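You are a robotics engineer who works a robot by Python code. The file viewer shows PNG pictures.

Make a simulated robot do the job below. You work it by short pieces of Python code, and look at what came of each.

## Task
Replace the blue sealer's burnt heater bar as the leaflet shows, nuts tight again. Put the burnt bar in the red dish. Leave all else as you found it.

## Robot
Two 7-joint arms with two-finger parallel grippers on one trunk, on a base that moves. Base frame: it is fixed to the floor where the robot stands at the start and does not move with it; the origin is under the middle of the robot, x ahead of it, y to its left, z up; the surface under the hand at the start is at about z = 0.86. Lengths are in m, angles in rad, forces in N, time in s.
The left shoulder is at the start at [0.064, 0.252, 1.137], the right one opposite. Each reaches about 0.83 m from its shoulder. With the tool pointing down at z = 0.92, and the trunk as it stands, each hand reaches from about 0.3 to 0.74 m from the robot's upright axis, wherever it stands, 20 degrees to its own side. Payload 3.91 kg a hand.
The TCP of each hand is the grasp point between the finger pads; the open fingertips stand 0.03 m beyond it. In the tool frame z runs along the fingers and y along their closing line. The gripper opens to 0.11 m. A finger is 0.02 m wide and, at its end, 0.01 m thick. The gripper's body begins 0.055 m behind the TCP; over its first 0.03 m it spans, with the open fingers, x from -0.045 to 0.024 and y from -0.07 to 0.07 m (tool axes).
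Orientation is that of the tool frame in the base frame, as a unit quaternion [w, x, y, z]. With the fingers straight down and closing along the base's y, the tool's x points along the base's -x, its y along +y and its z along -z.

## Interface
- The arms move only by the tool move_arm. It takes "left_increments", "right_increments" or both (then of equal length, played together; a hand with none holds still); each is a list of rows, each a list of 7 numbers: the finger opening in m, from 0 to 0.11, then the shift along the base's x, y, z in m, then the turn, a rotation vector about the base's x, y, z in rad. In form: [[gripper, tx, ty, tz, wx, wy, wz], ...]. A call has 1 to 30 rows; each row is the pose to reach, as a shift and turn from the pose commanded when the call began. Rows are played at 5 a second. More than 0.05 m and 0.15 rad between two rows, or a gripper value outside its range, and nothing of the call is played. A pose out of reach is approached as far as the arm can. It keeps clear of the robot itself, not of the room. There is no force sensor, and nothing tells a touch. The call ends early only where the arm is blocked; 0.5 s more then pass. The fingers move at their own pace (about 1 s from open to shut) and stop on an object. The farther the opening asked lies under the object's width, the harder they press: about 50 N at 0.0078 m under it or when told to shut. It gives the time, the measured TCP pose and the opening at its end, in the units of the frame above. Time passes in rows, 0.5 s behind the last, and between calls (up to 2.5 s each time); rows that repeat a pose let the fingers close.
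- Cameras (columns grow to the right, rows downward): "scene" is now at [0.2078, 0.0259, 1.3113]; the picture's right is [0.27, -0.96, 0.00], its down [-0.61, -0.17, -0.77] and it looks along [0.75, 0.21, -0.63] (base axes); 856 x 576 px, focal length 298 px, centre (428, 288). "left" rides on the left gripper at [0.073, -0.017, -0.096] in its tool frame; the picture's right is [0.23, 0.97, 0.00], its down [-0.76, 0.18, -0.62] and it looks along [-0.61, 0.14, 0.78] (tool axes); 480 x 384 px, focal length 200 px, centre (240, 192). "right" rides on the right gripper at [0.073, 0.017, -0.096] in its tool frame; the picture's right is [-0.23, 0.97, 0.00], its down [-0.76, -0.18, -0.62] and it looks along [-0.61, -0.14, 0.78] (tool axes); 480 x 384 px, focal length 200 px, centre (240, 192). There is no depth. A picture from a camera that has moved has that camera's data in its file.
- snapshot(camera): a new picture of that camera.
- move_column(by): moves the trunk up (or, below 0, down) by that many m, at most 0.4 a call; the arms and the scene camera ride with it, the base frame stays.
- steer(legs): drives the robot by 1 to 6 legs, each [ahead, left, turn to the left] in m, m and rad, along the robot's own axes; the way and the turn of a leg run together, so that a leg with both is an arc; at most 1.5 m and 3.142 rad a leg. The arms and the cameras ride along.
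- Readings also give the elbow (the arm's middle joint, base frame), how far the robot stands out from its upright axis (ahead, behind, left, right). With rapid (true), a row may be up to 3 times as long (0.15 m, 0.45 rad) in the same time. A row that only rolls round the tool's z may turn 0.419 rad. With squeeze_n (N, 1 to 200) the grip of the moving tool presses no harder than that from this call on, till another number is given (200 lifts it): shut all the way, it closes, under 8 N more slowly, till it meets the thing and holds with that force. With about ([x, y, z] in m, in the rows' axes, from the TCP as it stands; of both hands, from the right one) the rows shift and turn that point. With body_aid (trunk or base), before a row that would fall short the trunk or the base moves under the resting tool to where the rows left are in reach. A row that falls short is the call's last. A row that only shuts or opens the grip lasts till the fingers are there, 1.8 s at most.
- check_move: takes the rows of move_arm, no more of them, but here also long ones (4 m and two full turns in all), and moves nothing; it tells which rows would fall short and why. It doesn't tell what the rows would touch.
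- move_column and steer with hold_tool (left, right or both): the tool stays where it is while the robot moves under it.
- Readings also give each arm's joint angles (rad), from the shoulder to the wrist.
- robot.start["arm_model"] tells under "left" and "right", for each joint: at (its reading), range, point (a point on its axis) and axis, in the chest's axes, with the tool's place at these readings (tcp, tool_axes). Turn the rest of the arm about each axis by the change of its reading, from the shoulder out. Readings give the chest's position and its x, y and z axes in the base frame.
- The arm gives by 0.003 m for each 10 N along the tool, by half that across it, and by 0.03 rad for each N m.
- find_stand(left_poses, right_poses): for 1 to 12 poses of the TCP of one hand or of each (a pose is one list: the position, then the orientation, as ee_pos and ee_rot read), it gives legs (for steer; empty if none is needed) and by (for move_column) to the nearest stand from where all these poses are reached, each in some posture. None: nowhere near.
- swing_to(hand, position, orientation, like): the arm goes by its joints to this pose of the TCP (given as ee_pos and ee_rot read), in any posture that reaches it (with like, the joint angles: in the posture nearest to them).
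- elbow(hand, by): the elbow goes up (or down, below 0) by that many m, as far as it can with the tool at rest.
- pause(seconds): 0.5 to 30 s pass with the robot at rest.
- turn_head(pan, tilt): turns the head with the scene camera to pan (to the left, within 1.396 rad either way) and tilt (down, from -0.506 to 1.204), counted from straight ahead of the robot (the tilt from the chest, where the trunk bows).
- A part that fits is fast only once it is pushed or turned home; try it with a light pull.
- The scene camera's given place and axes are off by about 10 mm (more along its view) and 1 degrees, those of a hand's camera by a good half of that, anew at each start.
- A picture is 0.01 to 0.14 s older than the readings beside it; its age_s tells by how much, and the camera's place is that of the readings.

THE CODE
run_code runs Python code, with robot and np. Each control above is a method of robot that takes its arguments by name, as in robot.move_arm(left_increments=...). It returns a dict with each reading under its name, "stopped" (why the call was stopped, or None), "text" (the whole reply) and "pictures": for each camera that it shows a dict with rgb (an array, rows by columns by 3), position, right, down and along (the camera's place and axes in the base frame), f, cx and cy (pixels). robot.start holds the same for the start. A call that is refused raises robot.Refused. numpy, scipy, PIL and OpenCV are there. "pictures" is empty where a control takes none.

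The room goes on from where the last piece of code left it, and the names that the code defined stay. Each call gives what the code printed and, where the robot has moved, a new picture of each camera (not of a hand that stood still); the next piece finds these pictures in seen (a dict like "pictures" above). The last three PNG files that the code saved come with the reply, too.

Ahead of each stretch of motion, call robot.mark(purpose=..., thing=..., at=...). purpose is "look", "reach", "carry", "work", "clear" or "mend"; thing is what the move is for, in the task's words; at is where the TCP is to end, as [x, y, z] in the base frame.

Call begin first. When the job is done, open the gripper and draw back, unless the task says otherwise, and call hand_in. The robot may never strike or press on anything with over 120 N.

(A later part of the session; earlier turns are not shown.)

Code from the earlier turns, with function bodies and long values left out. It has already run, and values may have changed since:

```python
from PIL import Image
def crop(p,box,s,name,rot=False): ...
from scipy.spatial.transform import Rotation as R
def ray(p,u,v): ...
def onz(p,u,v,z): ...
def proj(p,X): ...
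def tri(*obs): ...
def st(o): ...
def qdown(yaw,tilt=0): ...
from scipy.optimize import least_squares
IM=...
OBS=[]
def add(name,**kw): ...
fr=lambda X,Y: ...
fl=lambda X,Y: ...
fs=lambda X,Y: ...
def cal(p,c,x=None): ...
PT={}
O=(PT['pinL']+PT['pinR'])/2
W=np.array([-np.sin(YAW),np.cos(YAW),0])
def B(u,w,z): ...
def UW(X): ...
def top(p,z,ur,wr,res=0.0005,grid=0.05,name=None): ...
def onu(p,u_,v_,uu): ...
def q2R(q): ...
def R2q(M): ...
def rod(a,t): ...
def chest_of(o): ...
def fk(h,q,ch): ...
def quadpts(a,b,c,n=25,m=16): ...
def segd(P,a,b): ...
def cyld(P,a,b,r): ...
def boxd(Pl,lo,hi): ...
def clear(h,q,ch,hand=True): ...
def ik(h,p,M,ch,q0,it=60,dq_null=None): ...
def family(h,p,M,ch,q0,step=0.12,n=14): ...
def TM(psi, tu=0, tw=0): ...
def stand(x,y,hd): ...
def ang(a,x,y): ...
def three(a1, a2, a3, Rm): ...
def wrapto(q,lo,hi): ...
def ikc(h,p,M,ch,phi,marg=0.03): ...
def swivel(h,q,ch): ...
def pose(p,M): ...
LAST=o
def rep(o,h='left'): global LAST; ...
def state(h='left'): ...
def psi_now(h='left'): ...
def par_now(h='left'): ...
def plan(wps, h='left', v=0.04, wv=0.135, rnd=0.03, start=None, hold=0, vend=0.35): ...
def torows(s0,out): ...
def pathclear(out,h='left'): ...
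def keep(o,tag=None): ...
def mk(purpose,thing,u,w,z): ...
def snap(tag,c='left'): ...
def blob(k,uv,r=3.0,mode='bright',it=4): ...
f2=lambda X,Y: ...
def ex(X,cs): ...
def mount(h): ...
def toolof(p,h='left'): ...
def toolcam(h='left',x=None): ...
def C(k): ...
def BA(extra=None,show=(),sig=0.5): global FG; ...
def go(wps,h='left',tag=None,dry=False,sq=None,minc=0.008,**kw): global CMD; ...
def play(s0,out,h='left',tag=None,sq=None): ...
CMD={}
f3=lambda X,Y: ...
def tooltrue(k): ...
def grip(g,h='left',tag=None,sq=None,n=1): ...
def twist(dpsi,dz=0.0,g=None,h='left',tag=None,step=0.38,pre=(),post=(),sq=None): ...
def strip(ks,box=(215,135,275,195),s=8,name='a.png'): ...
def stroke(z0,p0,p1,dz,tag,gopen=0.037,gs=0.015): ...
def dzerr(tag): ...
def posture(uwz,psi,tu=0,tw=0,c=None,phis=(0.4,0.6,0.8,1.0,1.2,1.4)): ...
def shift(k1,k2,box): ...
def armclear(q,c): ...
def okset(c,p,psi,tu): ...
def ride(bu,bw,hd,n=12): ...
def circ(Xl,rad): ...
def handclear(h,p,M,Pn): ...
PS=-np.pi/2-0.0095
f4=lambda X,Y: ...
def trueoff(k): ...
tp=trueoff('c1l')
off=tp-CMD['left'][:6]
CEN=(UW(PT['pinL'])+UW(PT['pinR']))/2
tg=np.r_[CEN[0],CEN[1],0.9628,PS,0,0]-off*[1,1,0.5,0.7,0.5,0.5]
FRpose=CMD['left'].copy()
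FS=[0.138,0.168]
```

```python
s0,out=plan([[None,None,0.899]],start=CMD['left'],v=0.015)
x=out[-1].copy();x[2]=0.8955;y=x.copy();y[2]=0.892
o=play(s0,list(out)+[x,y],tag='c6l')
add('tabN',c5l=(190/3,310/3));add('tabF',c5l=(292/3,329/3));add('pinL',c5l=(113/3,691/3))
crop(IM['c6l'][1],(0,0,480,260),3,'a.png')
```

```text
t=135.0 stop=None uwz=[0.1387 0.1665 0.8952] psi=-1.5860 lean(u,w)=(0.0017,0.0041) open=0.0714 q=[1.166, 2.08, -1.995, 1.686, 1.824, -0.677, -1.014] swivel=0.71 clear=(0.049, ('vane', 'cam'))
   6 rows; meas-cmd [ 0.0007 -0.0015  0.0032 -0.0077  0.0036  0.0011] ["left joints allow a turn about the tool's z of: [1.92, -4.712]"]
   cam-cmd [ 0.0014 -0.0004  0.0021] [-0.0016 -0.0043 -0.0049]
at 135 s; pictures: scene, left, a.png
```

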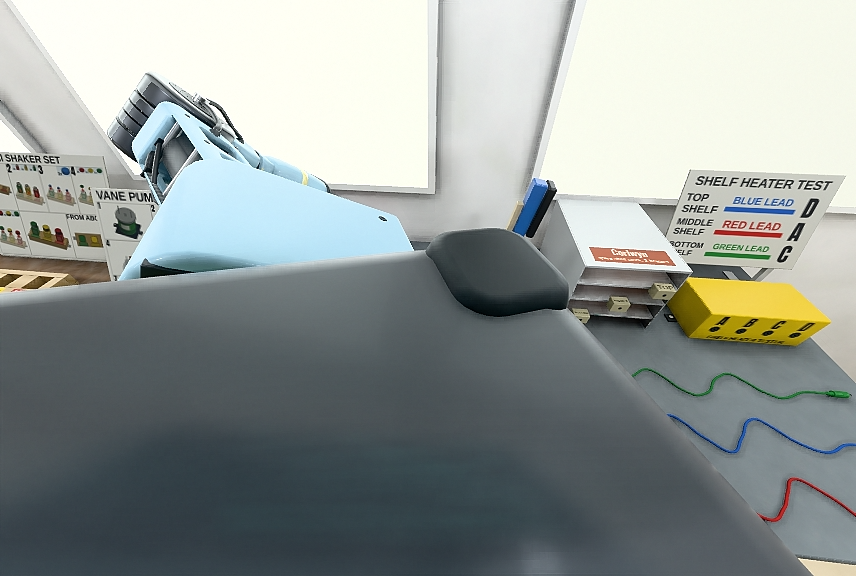

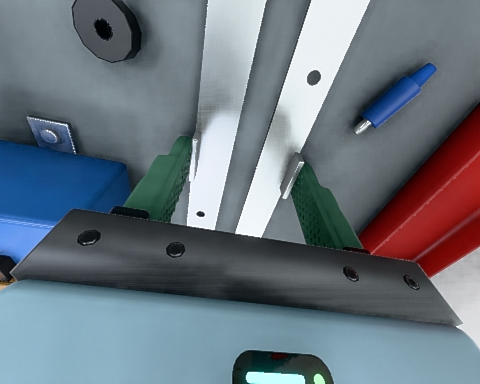

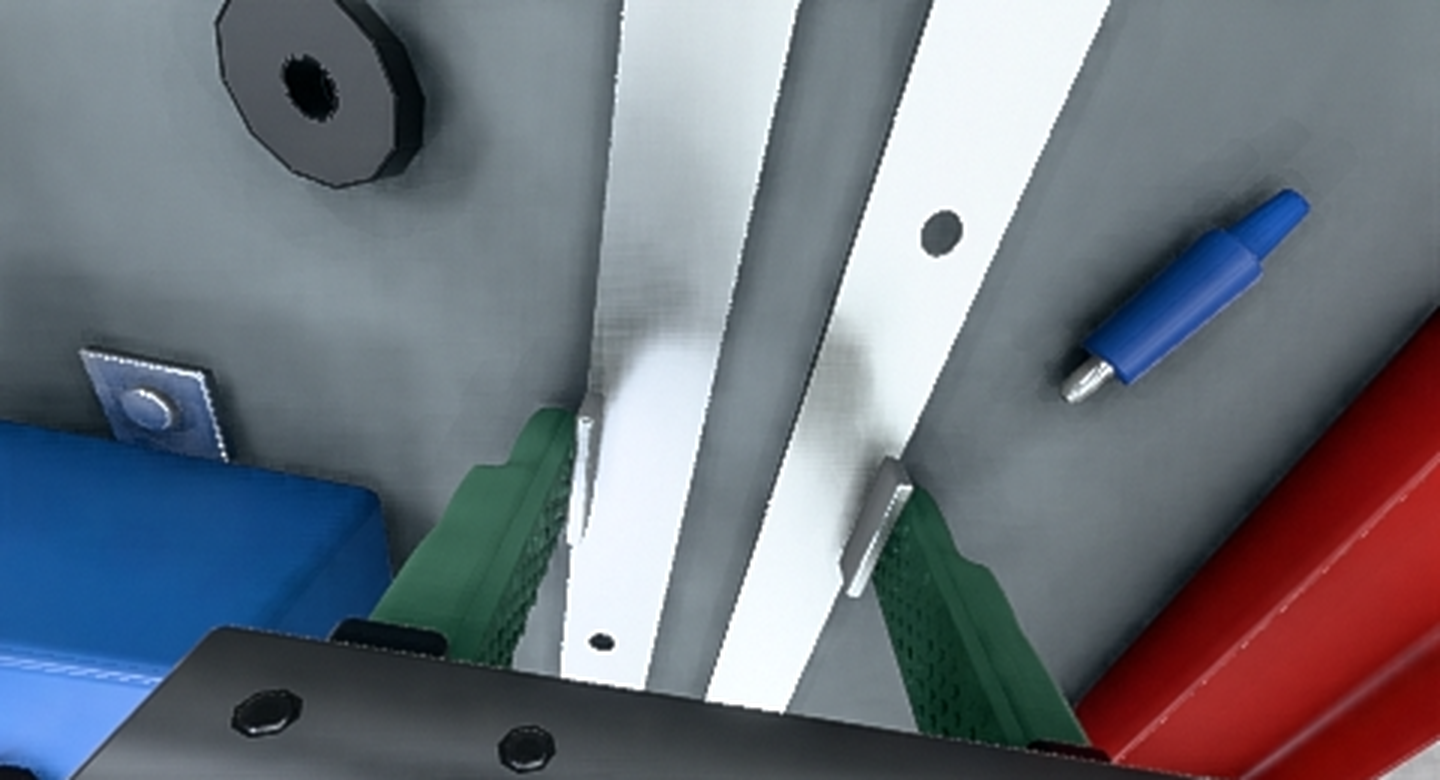

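```python
mk('clear','frame of the sealer',FS[0],FS[1],0.96)
s0=CMD['left'].copy();x=s0.copy();x[2]=0.8938;y=x.copy();y[6]=0.088
o=play(s0,[x,y],tag='c7l');FSpose=CMD['left'].copy()
mk('reach','cover strip of the sealer',CEN[0],CEN[1],0.957)
o=go([[None,None,0.935,None,None,None,0.088],[FS[0]-0.01,FS[1]-0.015,1.0,None,None,None,0.07],[FRpose[0],0.03,1.0,None,None,None,0.045]],tag='d1l')
crop(IM['d1l'][1],(120,0,400,240),4.5,'a.png')
top(C('d1l'),0.9304,(-0.05,0.07),(-0.14,0.15),0.0002,0.01,name='b.png')
```

```text
t=135.6 stop=None uwz=[0.1379 0.167  0.8936] psi=-1.5860 lean(u,w)=(0.0017,0.0041) open=0.0881 q=[1.162, 2.084, -1.993, 1.691, 1.82, -0.674, -1.009] swivel=0.71 clear=(0.048, ('vane', 'cam'))
   2 rows; meas-cmd [-0.0001 -0.001  -0.0002 -0.0077  0.0036  0.0011] ["left joints allow a turn about the tool's z of: [1.92, -4.712]"]
   cam-cmd [ 0.0009 -0.0002 -0.0007] [-0.0004 -0.0024 -0.0031]
t=138.1 stop=None uwz=[0.0099 0.0307 1.0012] psi=-1.5788 lean(u,w)=(-0.0015,-0.0013) open=0.0453 q=[0.953, 2.269, -1.517, 2.402, 1.496, -0.869, -0.262] swivel=0.90 clear=(0.067, ('leaf', 'body'))
   9 rows; meas-cmd [ 0.0003  0.0007  0.0012 -0.0005  0.0003 -0.0044] ["left joints allow a turn about the tool's z of: [2.618, -3.316]"]
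   cam-cmd [ 0.0009  0.0006 -0.0005] [-0.0046  0.0001 -0.0018]
at 138 s; pictures: scene, left, a.png, b.png
```

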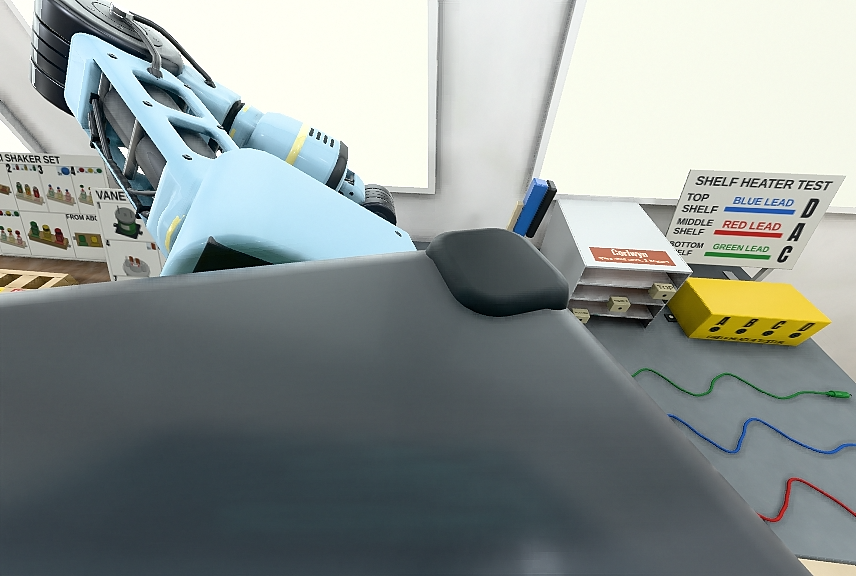

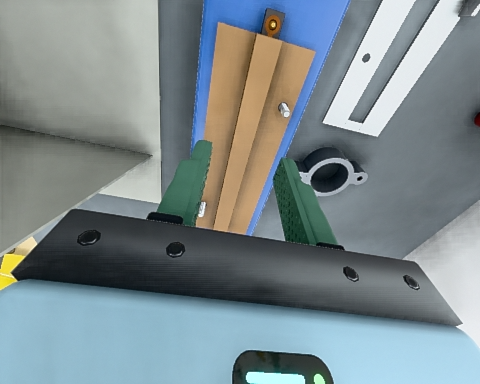

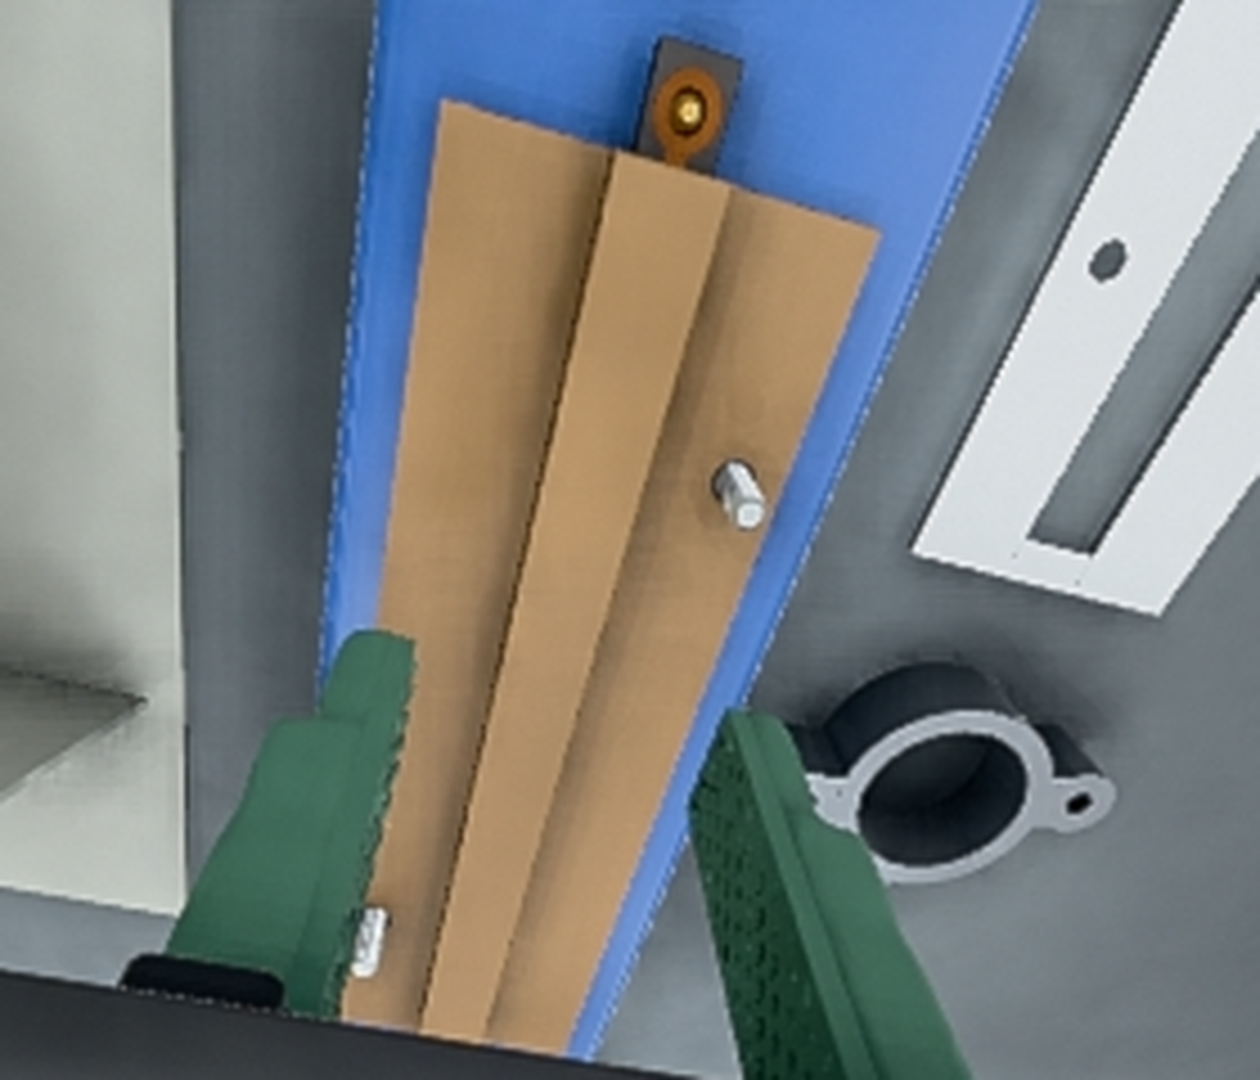

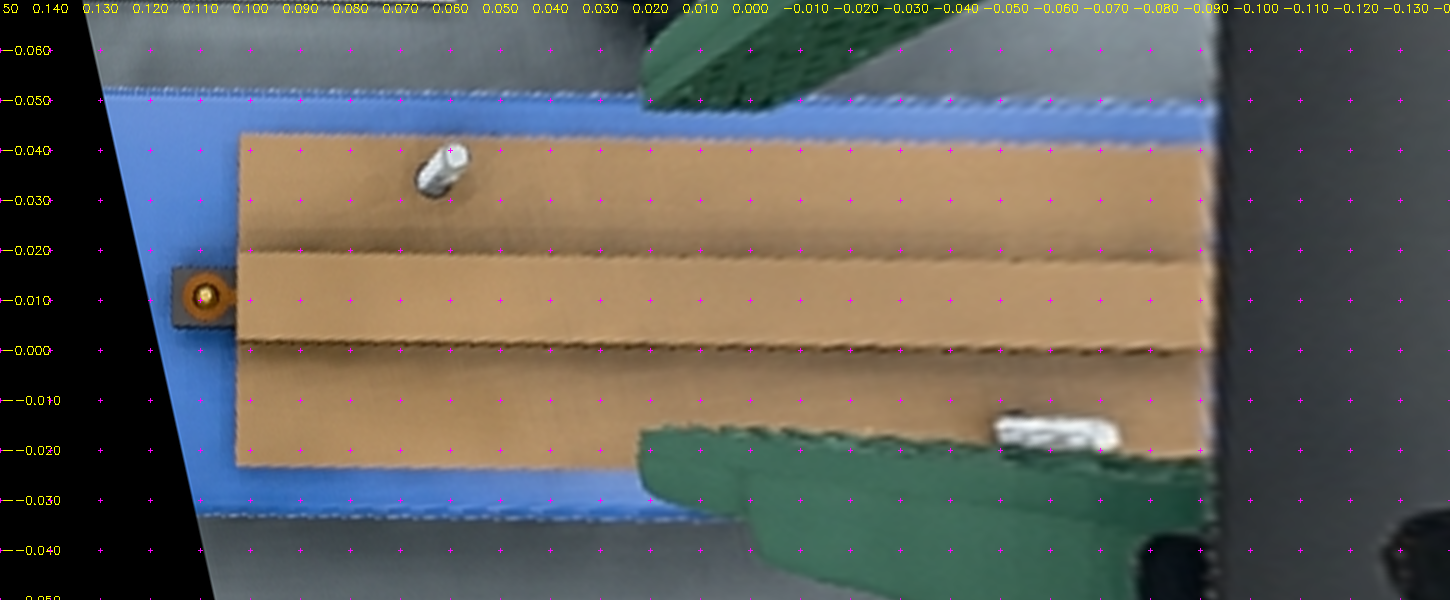

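```python
add('studA',d1l=f4(749,515));add('pinL',d1l=f4(689,110));add('ringear2',d1l=blob('d1l',f4(1079,802),4,'dark'),c4l=blob('c4l',f4(1150,717),4,'dark'));add('ringear',c4l=blob('c4l',f4(852,717),4,'dark'));add('pinR',c4l=f4(460,1012))
add('rNL',d1l=f4(617,149),a6l=(903/3.5,277/3.5),a4l=(170+457/7,100+791/7));add('rFL',d1l=f4(729,184),a6l=(964/3.5,357/3.5),a4l=(170+361/7,100+711/7))
add('rFR',b2l=f3(722,319),b10l=(170+72/6,80+246/6));add('rNR',b2l=f3(791,417),b10l=(170+180/6,80+176/6));add('pinR',b10l=(170+93/6,80+169/6))
add('fNR',b10l=(214,50));OBS.pop()
add('tabN',c6l=(80/3,349/3));add('tabF',c6l=(206/3,371/3))
add('ringear',b10l=(170+41/6,80+650/6))
BA(ex,['rNL','rFL','rFR','rNR','pinL','pinR','studA','tabN','tabF'])
def onw(p,u_,v_,ww):
    o,d=ray(p,u_,v_);t=(ww-(o-O)@W)/(d@W);return UW(o+d*t)
c=C('d1l');print('camera',UW(c['position']))
for z in (0.922,0.924,0.926): print(z,[UW(onz(c,*f4(*uv),z)) for uv in((443,98),(880,232),(735,482),(375,918))])
crop(IM['d1l'][1],(190,190,220,225),25,'a.png');crop(IM['d1l'][1],(268,95,298,125),25,'b.png')
```

```text
left [-0.0022  0.0019  0.002   0.0026 -0.0062 -0.0027] FG [0.0098 0.0305 0.0012] cost 62.3
rNL [0.0019 0.1027 0.9341] sd [0.0004 0.0004 0.0021] [('d1l', [-0.3, -0.1]), ('a6l', [-0.0, 0.2]), ('a4l', [-0.3, -0.0])]
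rFL [0.0187 0.1026 0.9333] sd [0.0004 0.0004 0.002 ] [('d1l', [-0.1, -0.4]), ('a6l', [-0.0, 0.3]), ('a4l', [0.1, -0.1])]
rFR [ 0.0175 -0.0972  0.9317] sd [0.0005 0.0005 0.0023] [('b2l', [-0.2, 0.2]), ('b10l', [-0.3, -0.3])]
rNR [-0.0001 -0.0977  0.9317] sd [0.0005 0.0005 0.0023] [('b2l', [0.1, -0.2]), ('b10l', [0.2, 0.2])]
pinL [0.0108 0.1087 0.9329] sd [0.0003 0.0004 0.002 ] [('r4', [-0.4, 0.2]), ('l4', [0.2, -0.3]), ('a2l', [0.4, -0.3]), ('a3l', [-0.4, 0.1]), ('a6l', [0.3, -0.2]), ('a4l', [0.3, 0.1]), ('c5l', [-0.1, 0.2]), ('d1l', [-0.0, 0.5])]
pinR [ 0.0085 -0.1037  0.9333] sd [0.0004 0.0004 0.002 ] [('r4', [0.2, -0.1]), ('l4', [0.2, -0.3]), ('a2l', [-0.3, -0.3]), ('b1l', [-0.1, -0.1]), ('b2l', [0.1, -0.3]), ('c1l', [-0.1, 0.1]), ('c4l', [0.4, -0.1]), ('b10l', [0.1, -0.0])]
studA [0.0354 0.0622 0.9448] sd [0.0003 0.0003 0.0019] [('r4', [-0.3, 0.1]), ('l4', [-0.1, 0.0]), ('sc4', [0.1, 0.5]), ('a2l', [0.1, 0.2]), ('r5', [0.2, -0.0]), ('sc5', [0.1, 0.3]), ('sc6', [0.2, 0.2]), ('a3l', [-0.1, 0.1]), ('a4l', [-0.0, 0.0]), ('a5l', [0.2, -0.0]), ('a6l', [0.1, -0.2]), ('a1l', [0.0, 0.2]), ('c1l', [-0.1, -0.1]), ('d1l', [0.5, 0.1])]
tabN [-0.0008  0.1697  0.8621] sd [0.0006 0.0005 0.0021] [('a1l', [-0.1, -0.4]), ('l4', [-0.4, 0.3]), ('a2l', [-0.2, -0.0]), ('c5l', [-0.1, 0.0]), ('c6l', [0.1, 0.0])]
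tabF [0.0231 0.1702 0.8615] sd [0.0005 0.0005 0.0021] [('a1l', [-0.2, 0.1]), ('l4', [-0.1, -0.5]), ('a2l', [-0.3, -0.1]), ('a6l', [0.3, 0.5]), ('c5l', [0.0, -0.0]), ('c6l', [-0.1, -0.1])]
camera [-0.007   0.1007  1.0953]
0.922 [array([-0.0237,  0.103 ,  0.922 ]), array([0.0459, 0.102 , 0.922 ]), array([0.0368, 0.0614, 0.922 ]), array([-0.0163, -0.0607,  0.922 ])]
0.924 [array([-0.0235,  0.1029,  0.924 ]), array([0.0453, 0.1019, 0.924 ]), array([0.0363, 0.0619, 0.924 ]), array([-0.0162, -0.0589,  0.924 ])]
0.926 [array([-0.0233,  0.1029,  0.926 ]), array([0.0447, 0.1019, 0.926 ]), array([0.0357, 0.0623, 0.926 ]), array([-0.0161, -0.057 ,  0.926 ])]
at 138 s; pictures: a.png, b.png
```

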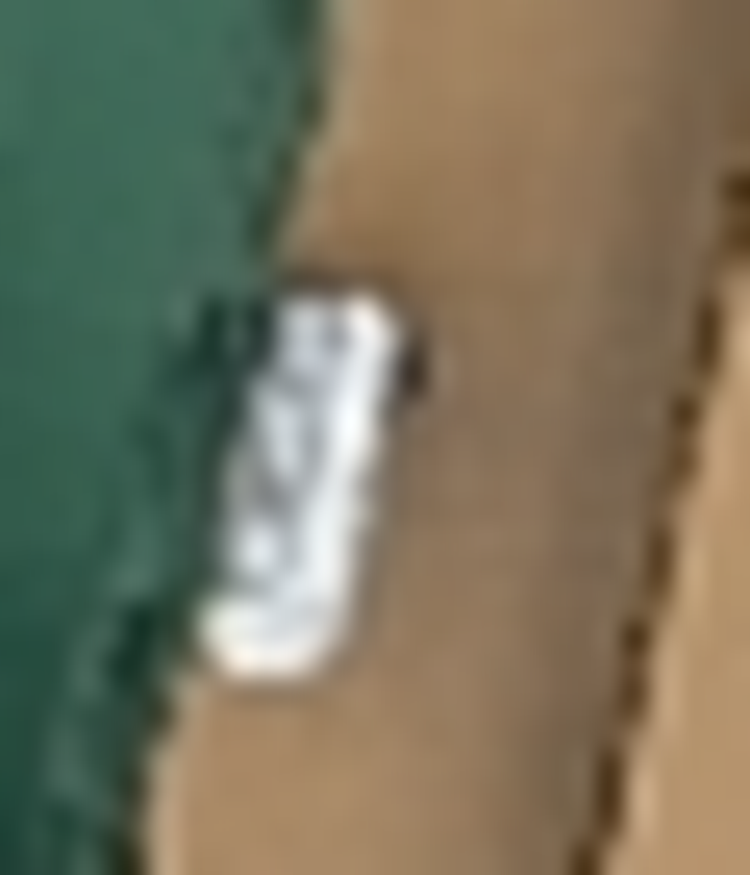

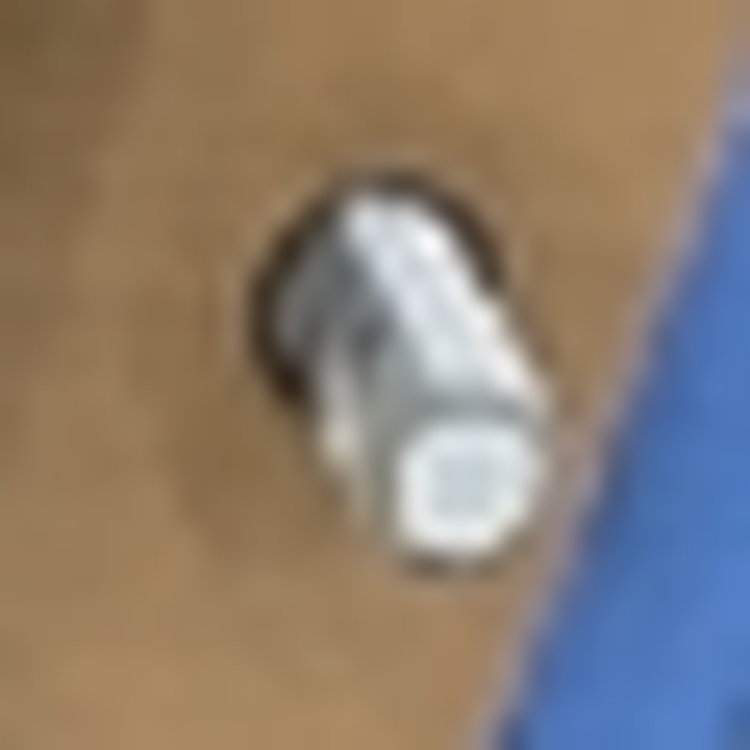

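```python
tg=FRpose.copy();tg[2]=0.9568;tg[3]+=0.003;tg[6]=0.03
o=go([[tg[0],tg[1],0.975,tg[3],None,None,0.034],list(tg)],v=0.018,tag='d2l',rnd=0.012)
o=grip(0.0,tag='d3l',sq=25);CVpose=CMD['left'].copy()
Image.fromarray(np.hstack([IM[k][1]['rgb'][:240,130:390] for k in('d2l','d3l')])).resize((1560,720),Image.LANCZOS).save('a.png')
```

```text
t=139.9 stop=None uwz=[0.0105 0.0012 0.9581] psi=-1.5816 lean(u,w)=(-0.0002,-0.0028) open=0.0302 q=[0.939, 2.086, -1.564, 2.356, 1.332, -0.855, -0.073] swivel=0.91 clear=(0.077, ('leaf', 'fore'))
   5 rows; meas-cmd [ 0.0009 -0.0007  0.0013 -0.0063  0.0016 -0.0059] ["left joints allow a turn about the tool's z of: [2.967, -3.142]"]
   cam-cmd [ 0.0017 -0.0005  0.0005] [-0.0042 -0.0026 -0.0034]
t=140.9 stop=None uwz=[0.0103 0.0014 0.9581] psi=-1.5845 lean(u,w)=(0.0013,-0.0015) open=0.0169 q=[0.939, 2.086, -1.564, 2.358, 1.328, -0.855, -0.072] swivel=0.91 clear=(0.077, ('leaf', 'fore'))
   1 rows; meas-cmd [ 0.0007 -0.0006  0.0013 -0.0092  0.0032 -0.0046] ["left joints allow a turn about the tool's z of: [2.967, -3.142]"]
   cam-cmd [ 0.0015 -0.0003  0.0006] [-0.0031 -0.0039 -0.0036]
at 141 s; pictures: scene, left, a.png
```

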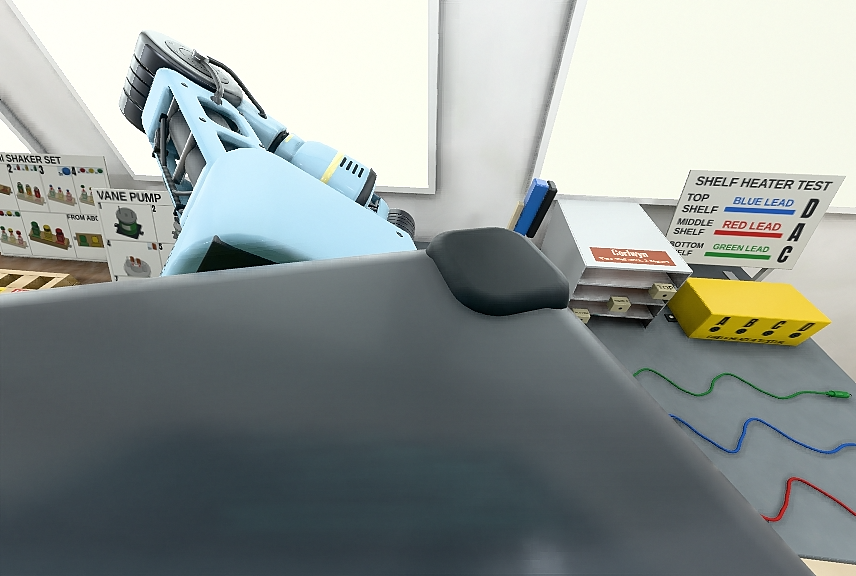

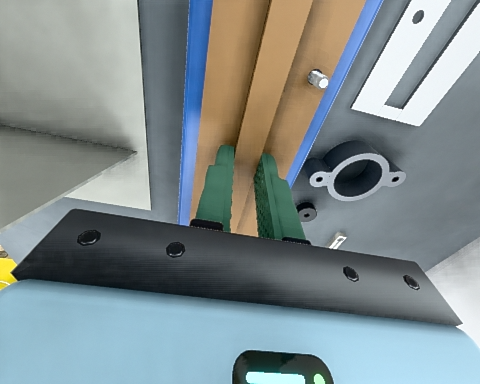

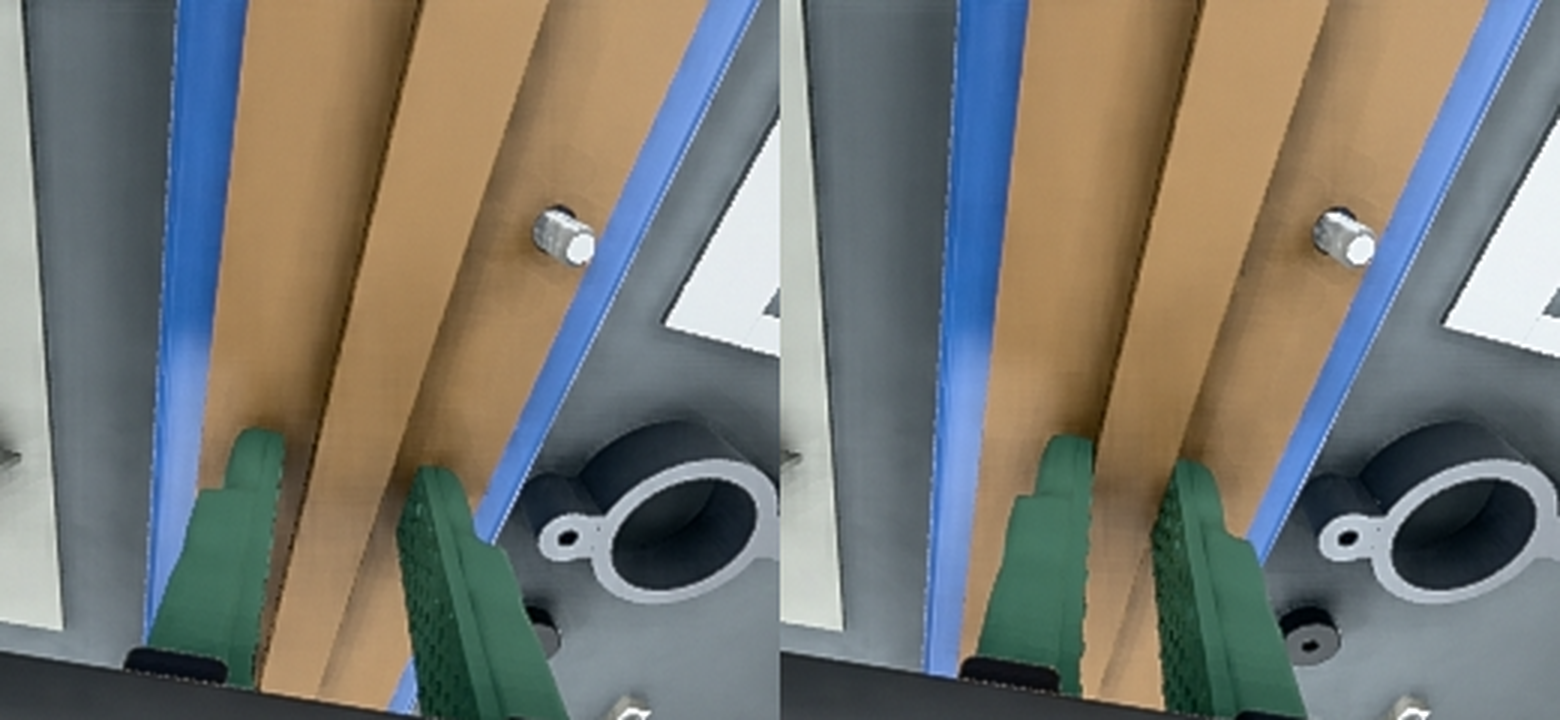

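```python
CS=[0.245,-0.047]
mk('carry','cover strip of the sealer',CS[0],CS[1],0.891)
o=go([[None,None,0.993]],v=0.012,tag='d4l')
crop(IM['d4l'][1],(120,0,400,240),4.5,'a.png')
posture((*CS,0.89),PS,phis=(0.4,0.6,0.8,1.0,1.2,1.35))
for n in('dishFL','dishFR','dishNL','dishNR','ringear2','nbL','nbR'): print(n,UW(PT[n]))
```

```text
t=142.2 stop=None uwz=[0.0101 0.0002 0.9931] psi=-1.5845 lean(u,w)=(0.0013,-0.0015) open=0.0168 q=[0.946, 2.168, -1.468, 2.398, 1.447, -0.916, -0.14] swivel=0.96 clear=(0.07, ('leaf', 'body'))
   5 rows; meas-cmd [ 0.0005 -0.0018  0.0001 -0.0092  0.0032 -0.0046] ["left joints allow a turn about the tool's z of: [2.793, -3.142]"]
   cam-cmd [ 0.0013 -0.0004 -0.0019] [-0.0041 -0.0035 -0.0052]
   0.4 (array([-0.76,  1.95, -0.27,  1.29,  2.48, -0.64, -1.05]), (0.068, ('wall', 'body')))
   0.6 (array([-0.68,  1.84, -0.18,  1.29,  2.22, -0.73, -0.92]), (0.068, ('wall', 'body')))
   0.8 (array([-0.61,  1.72, -0.09,  1.29,  2.  , -0.84, -0.83]), (0.068, ('wall', 'body')))
   1.0 (array([-0.59,  1.61,  0.06,  1.29,  1.81, -0.96, -0.77]), (0.058, ('leaf', 'upper')))
   1.2 (array([-0.38,  1.49,  0.01,  1.29,  1.64, -1.08, -0.75]), (0.044, ('leaf', 'upper')))
   1.35 None
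dishFL [0.3398 0.3422 0.8939]
dishFR [0.3485 0.0781 0.8858]
dishNL [0.2696 0.3448 0.8867]
dishNR [0.2758 0.0753 0.8759]
ringear2 [ 0.1693 -0.0067  0.8865]
nbL [ 0.185  -0.1262  0.8683]
nbR [ 0.1775 -0.336   0.8678]
at 142 s; pictures: scene, left, a.png
```

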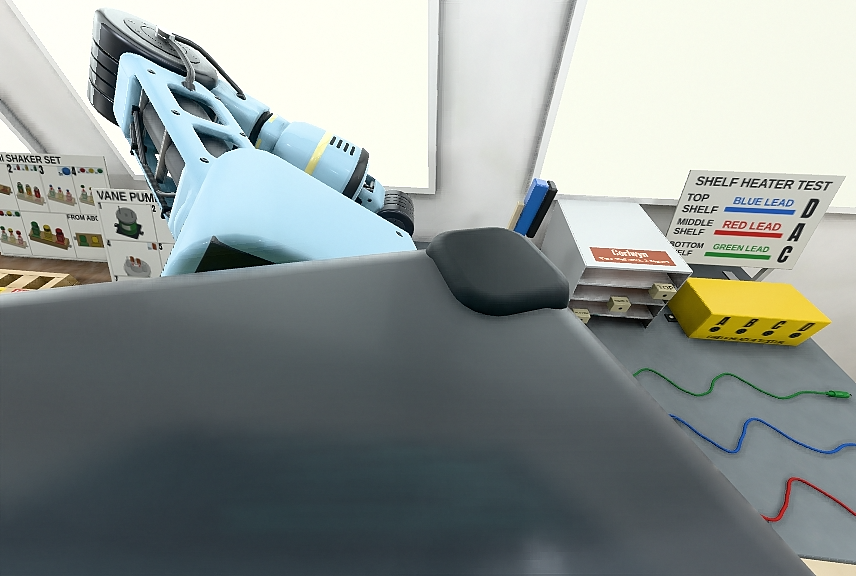

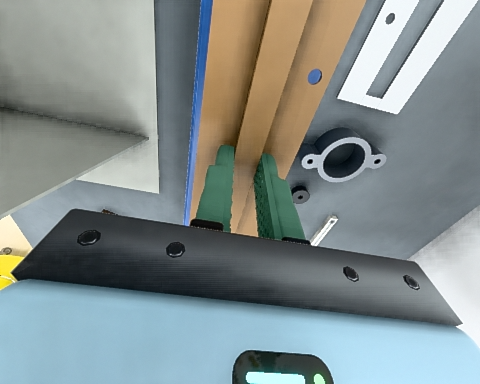

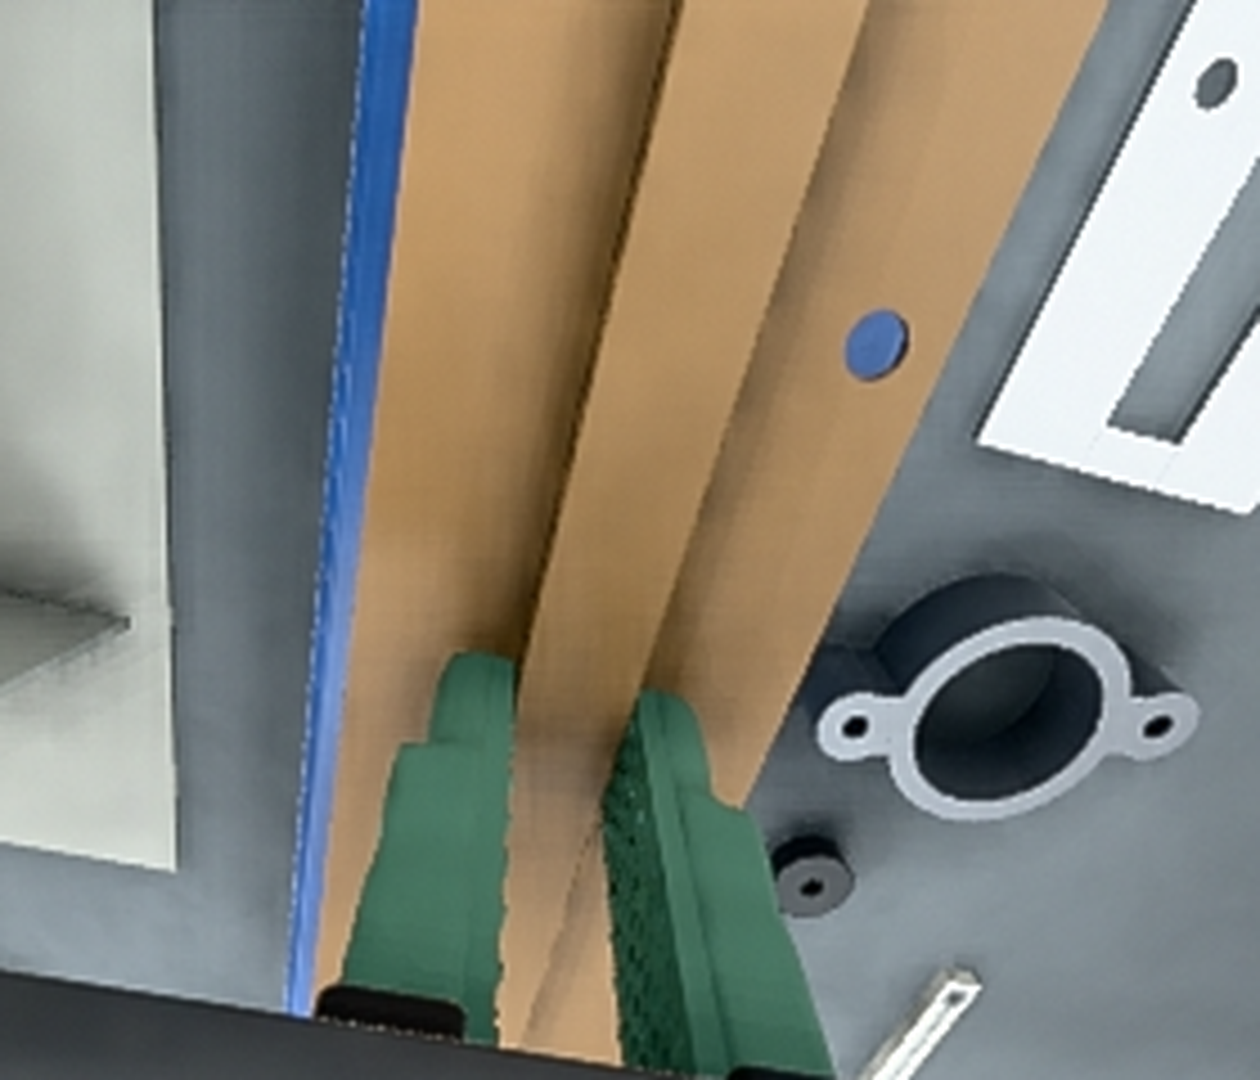

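```python
o=go([[CS[0]-0.008,CS[1],0.993],[CS[0],CS[1],0.915]],tag='d5l')
crop(IM['d5l'][1],(0,0,480,260),3,'a.png')
```

```text
t=144.4 stop=None uwz=[ 0.246  -0.0465  0.9148] psi=-1.5845 lean(u,w)=(-0.0015,-0.0013) open=0.0168 q=[0.899, 1.613, -1.316, 1.339, 1.742, -1.051, -0.749] swivel=1.10 clear=(0.06, ('leaf', 'upper'))
   9 rows; meas-cmd [ 0.001   0.0005 -0.0002 -0.0092  0.0003 -0.0044] ["left joints allow a turn about the tool's z of: [2.269, -3.665]"]
   cam-cmd [ 0.0014 -0.0002  0.    ] [-0.0049 -0.0047 -0.0042]
at 144 s; pictures: scene, left, a.png
```

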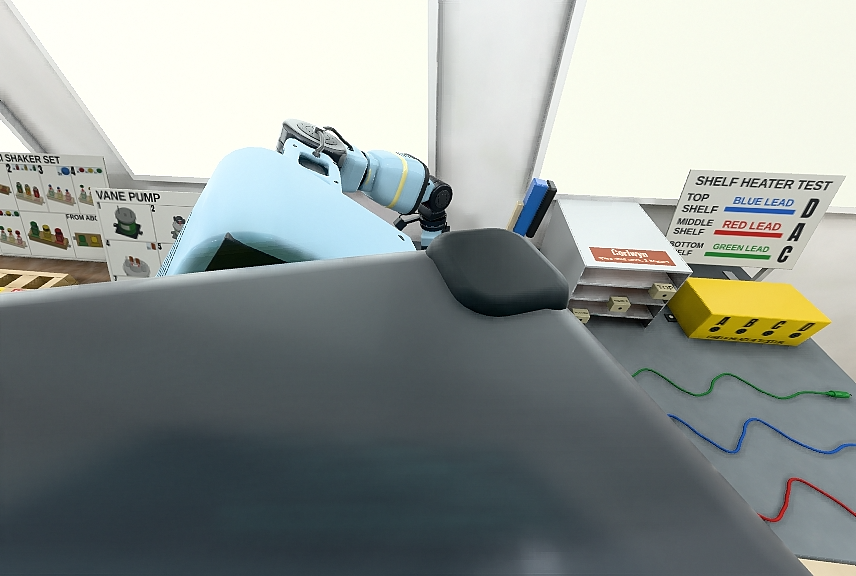

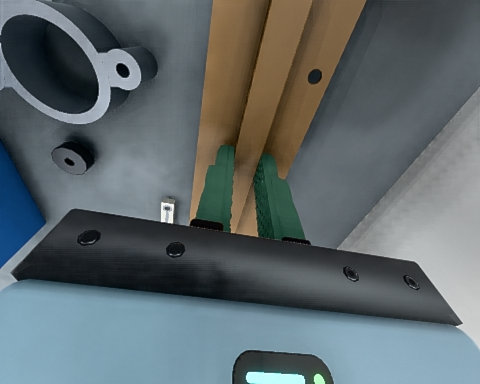

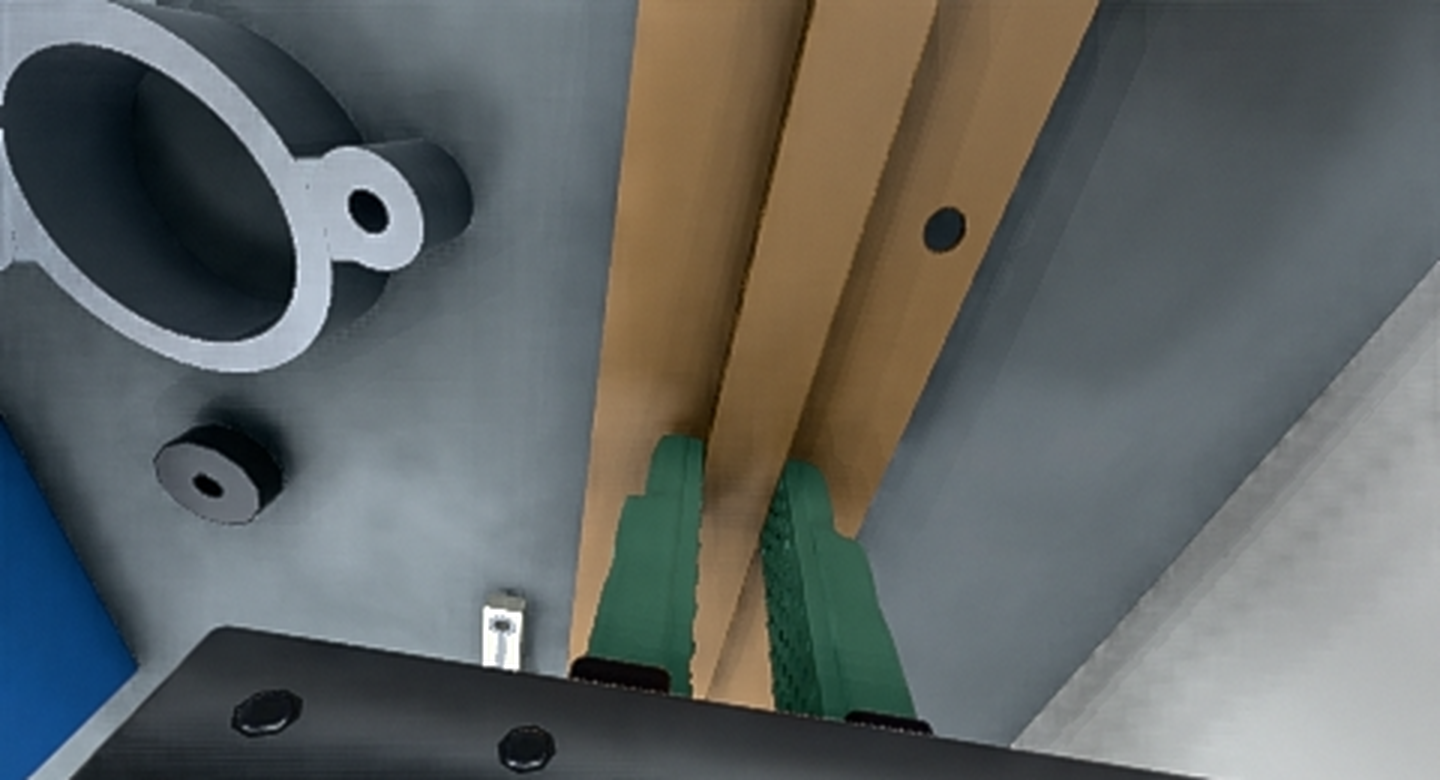

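```python
s0,out=plan([[None,None,0.896]],start=CMD['left'],v=0.013)
x=out[-1].copy();x[2]=0.893;y=x.copy();y[2]=0.8898
o=play(s0,list(out)+[x,y],tag='d6l')
print([blob(k,(315,76.5),10,'dark') for k in('d5l','d6l')])
```

```text
t=145.7 stop=None uwz=[ 0.245  -0.047   0.8924] psi=-1.5816 lean(u,w)=(-0.0015,-0.0013) open=0.0168 q=[0.869, 1.571, -1.337, 1.293, 1.754, -1.004, -0.764] swivel=1.07 clear=(0.053, ('leaf', 'upper'))
   5 rows; meas-cmd [ 0.     -0.      0.0026 -0.0063  0.0003 -0.0044] ["left joints allow a turn about the tool's z of: [2.094, -3.665]"]
   cam-cmd [0.0007 0.0004 0.0022] [-0.0042 -0.0033 -0.0062]
[(np.float64(315.06), np.float64(76.62)), (np.float64(315.41), np.float64(76.72))]
at 146 s; pictures: scene, left
```

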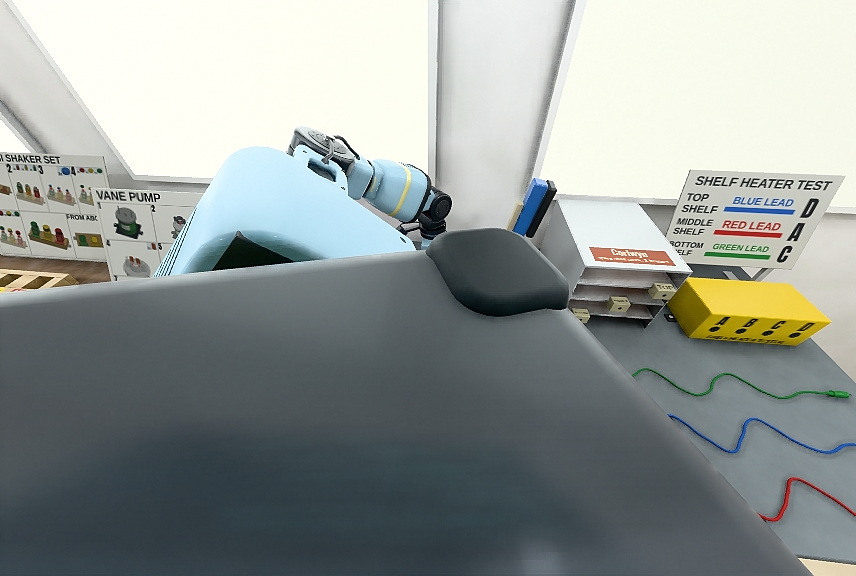

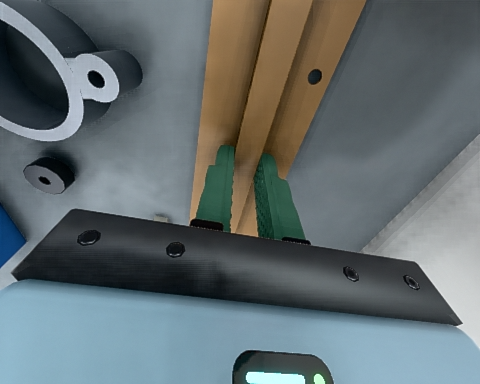

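```python
mk('clear','cover strip of the sealer',CS[0],CS[1],0.95)
s0=CMD['left'].copy();x=s0.copy();x[2]=0.8917;y=x.copy();y[6]=0.03
CSpose=y.copy()
o=play(s0,[x,y],tag='d7l')
o=go([[None,None,0.93],[CS[0]-0.04,CS[1]+0.01,0.985]],tag='d8l',vend=0.6)
assert swivel('left',LAST['left_joint angles'],chest_of(LAST))<1.3 and LAST['left_joint angles'][1]>1.6
mk('reach','burnt heater bar',0.0098,0.035,0.955)
o=go([[0.0098,0.035,1.0,FRpose[3]+0.002,None,None,0.035]],tag='e1l')
crop(IM['e1l'][1],(120,0,400,240),4.5,'a.png')
top(C('e1l'),0.9304,(-0.05,0.07),(-0.14,0.15),0.0002,0.01,name='b.png')
crop(IM['d8l'][1],(0,0,480,260),3,'c.png')
```

```text
t=146.3 stop=None uwz=[ 0.2455 -0.0475  0.8924] psi=-1.5816 lean(u,w)=(0.0013,-0.0015) open=0.0298 q=[0.871, 1.571, -1.337, 1.295, 1.751, -1.005, -0.763] swivel=1.07 clear=(0.055, ('leaf', 'upper'))
   2 rows; meas-cmd [ 0.0005 -0.0005  0.0007 -0.0063  0.0032 -0.0046] ["left joints allow a turn about the tool's z of: [2.094, -3.665]"]
   cam-cmd [ 0.0012 -0.      0.0002] [-0.0039 -0.0034 -0.0055]
t=147.6 stop=None uwz=[ 0.2034 -0.039   0.9838] psi=-1.5816 lean(u,w)=(0.0028,-0.0002) open=0.0298 q=[0.997, 1.813, -1.304, 1.634, 1.712, -1.141, -0.62] swivel=1.16 clear=(0.08, ('leaf', 'upper'))
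   4 rows; meas-cmd [-0.0016 -0.002  -0.0012 -0.0063  0.0047 -0.0033] ["left joints allow a turn about the tool's z of: [2.269, -3.665]"]
   cam-cmd [ 0.0002 -0.0012  0.0006] [-0.0024 -0.0034 -0.0055]
t=149.3 stop=None uwz=[0.0108 0.0347 1.001 ] psi=-1.5816 lean(u,w)=(-0.0002,-0.0028) open=0.0347 q=[0.948, 2.283, -1.522, 2.403, 1.501, -0.86, -0.276] swivel=0.89 clear=(0.064, ('leaf', 'body'))
   7 rows; meas-cmd [ 0.001  -0.0003  0.001  -0.0053  0.0016 -0.0059] ["left joints allow a turn about the tool's z of: [2.618, -3.316]"]
   cam-cmd [-0.0002 -0.0006  0.0014] [-0.006  -0.0023 -0.0025]
at 149 s; pictures: scene, left, a.png, b.png, c.png
```

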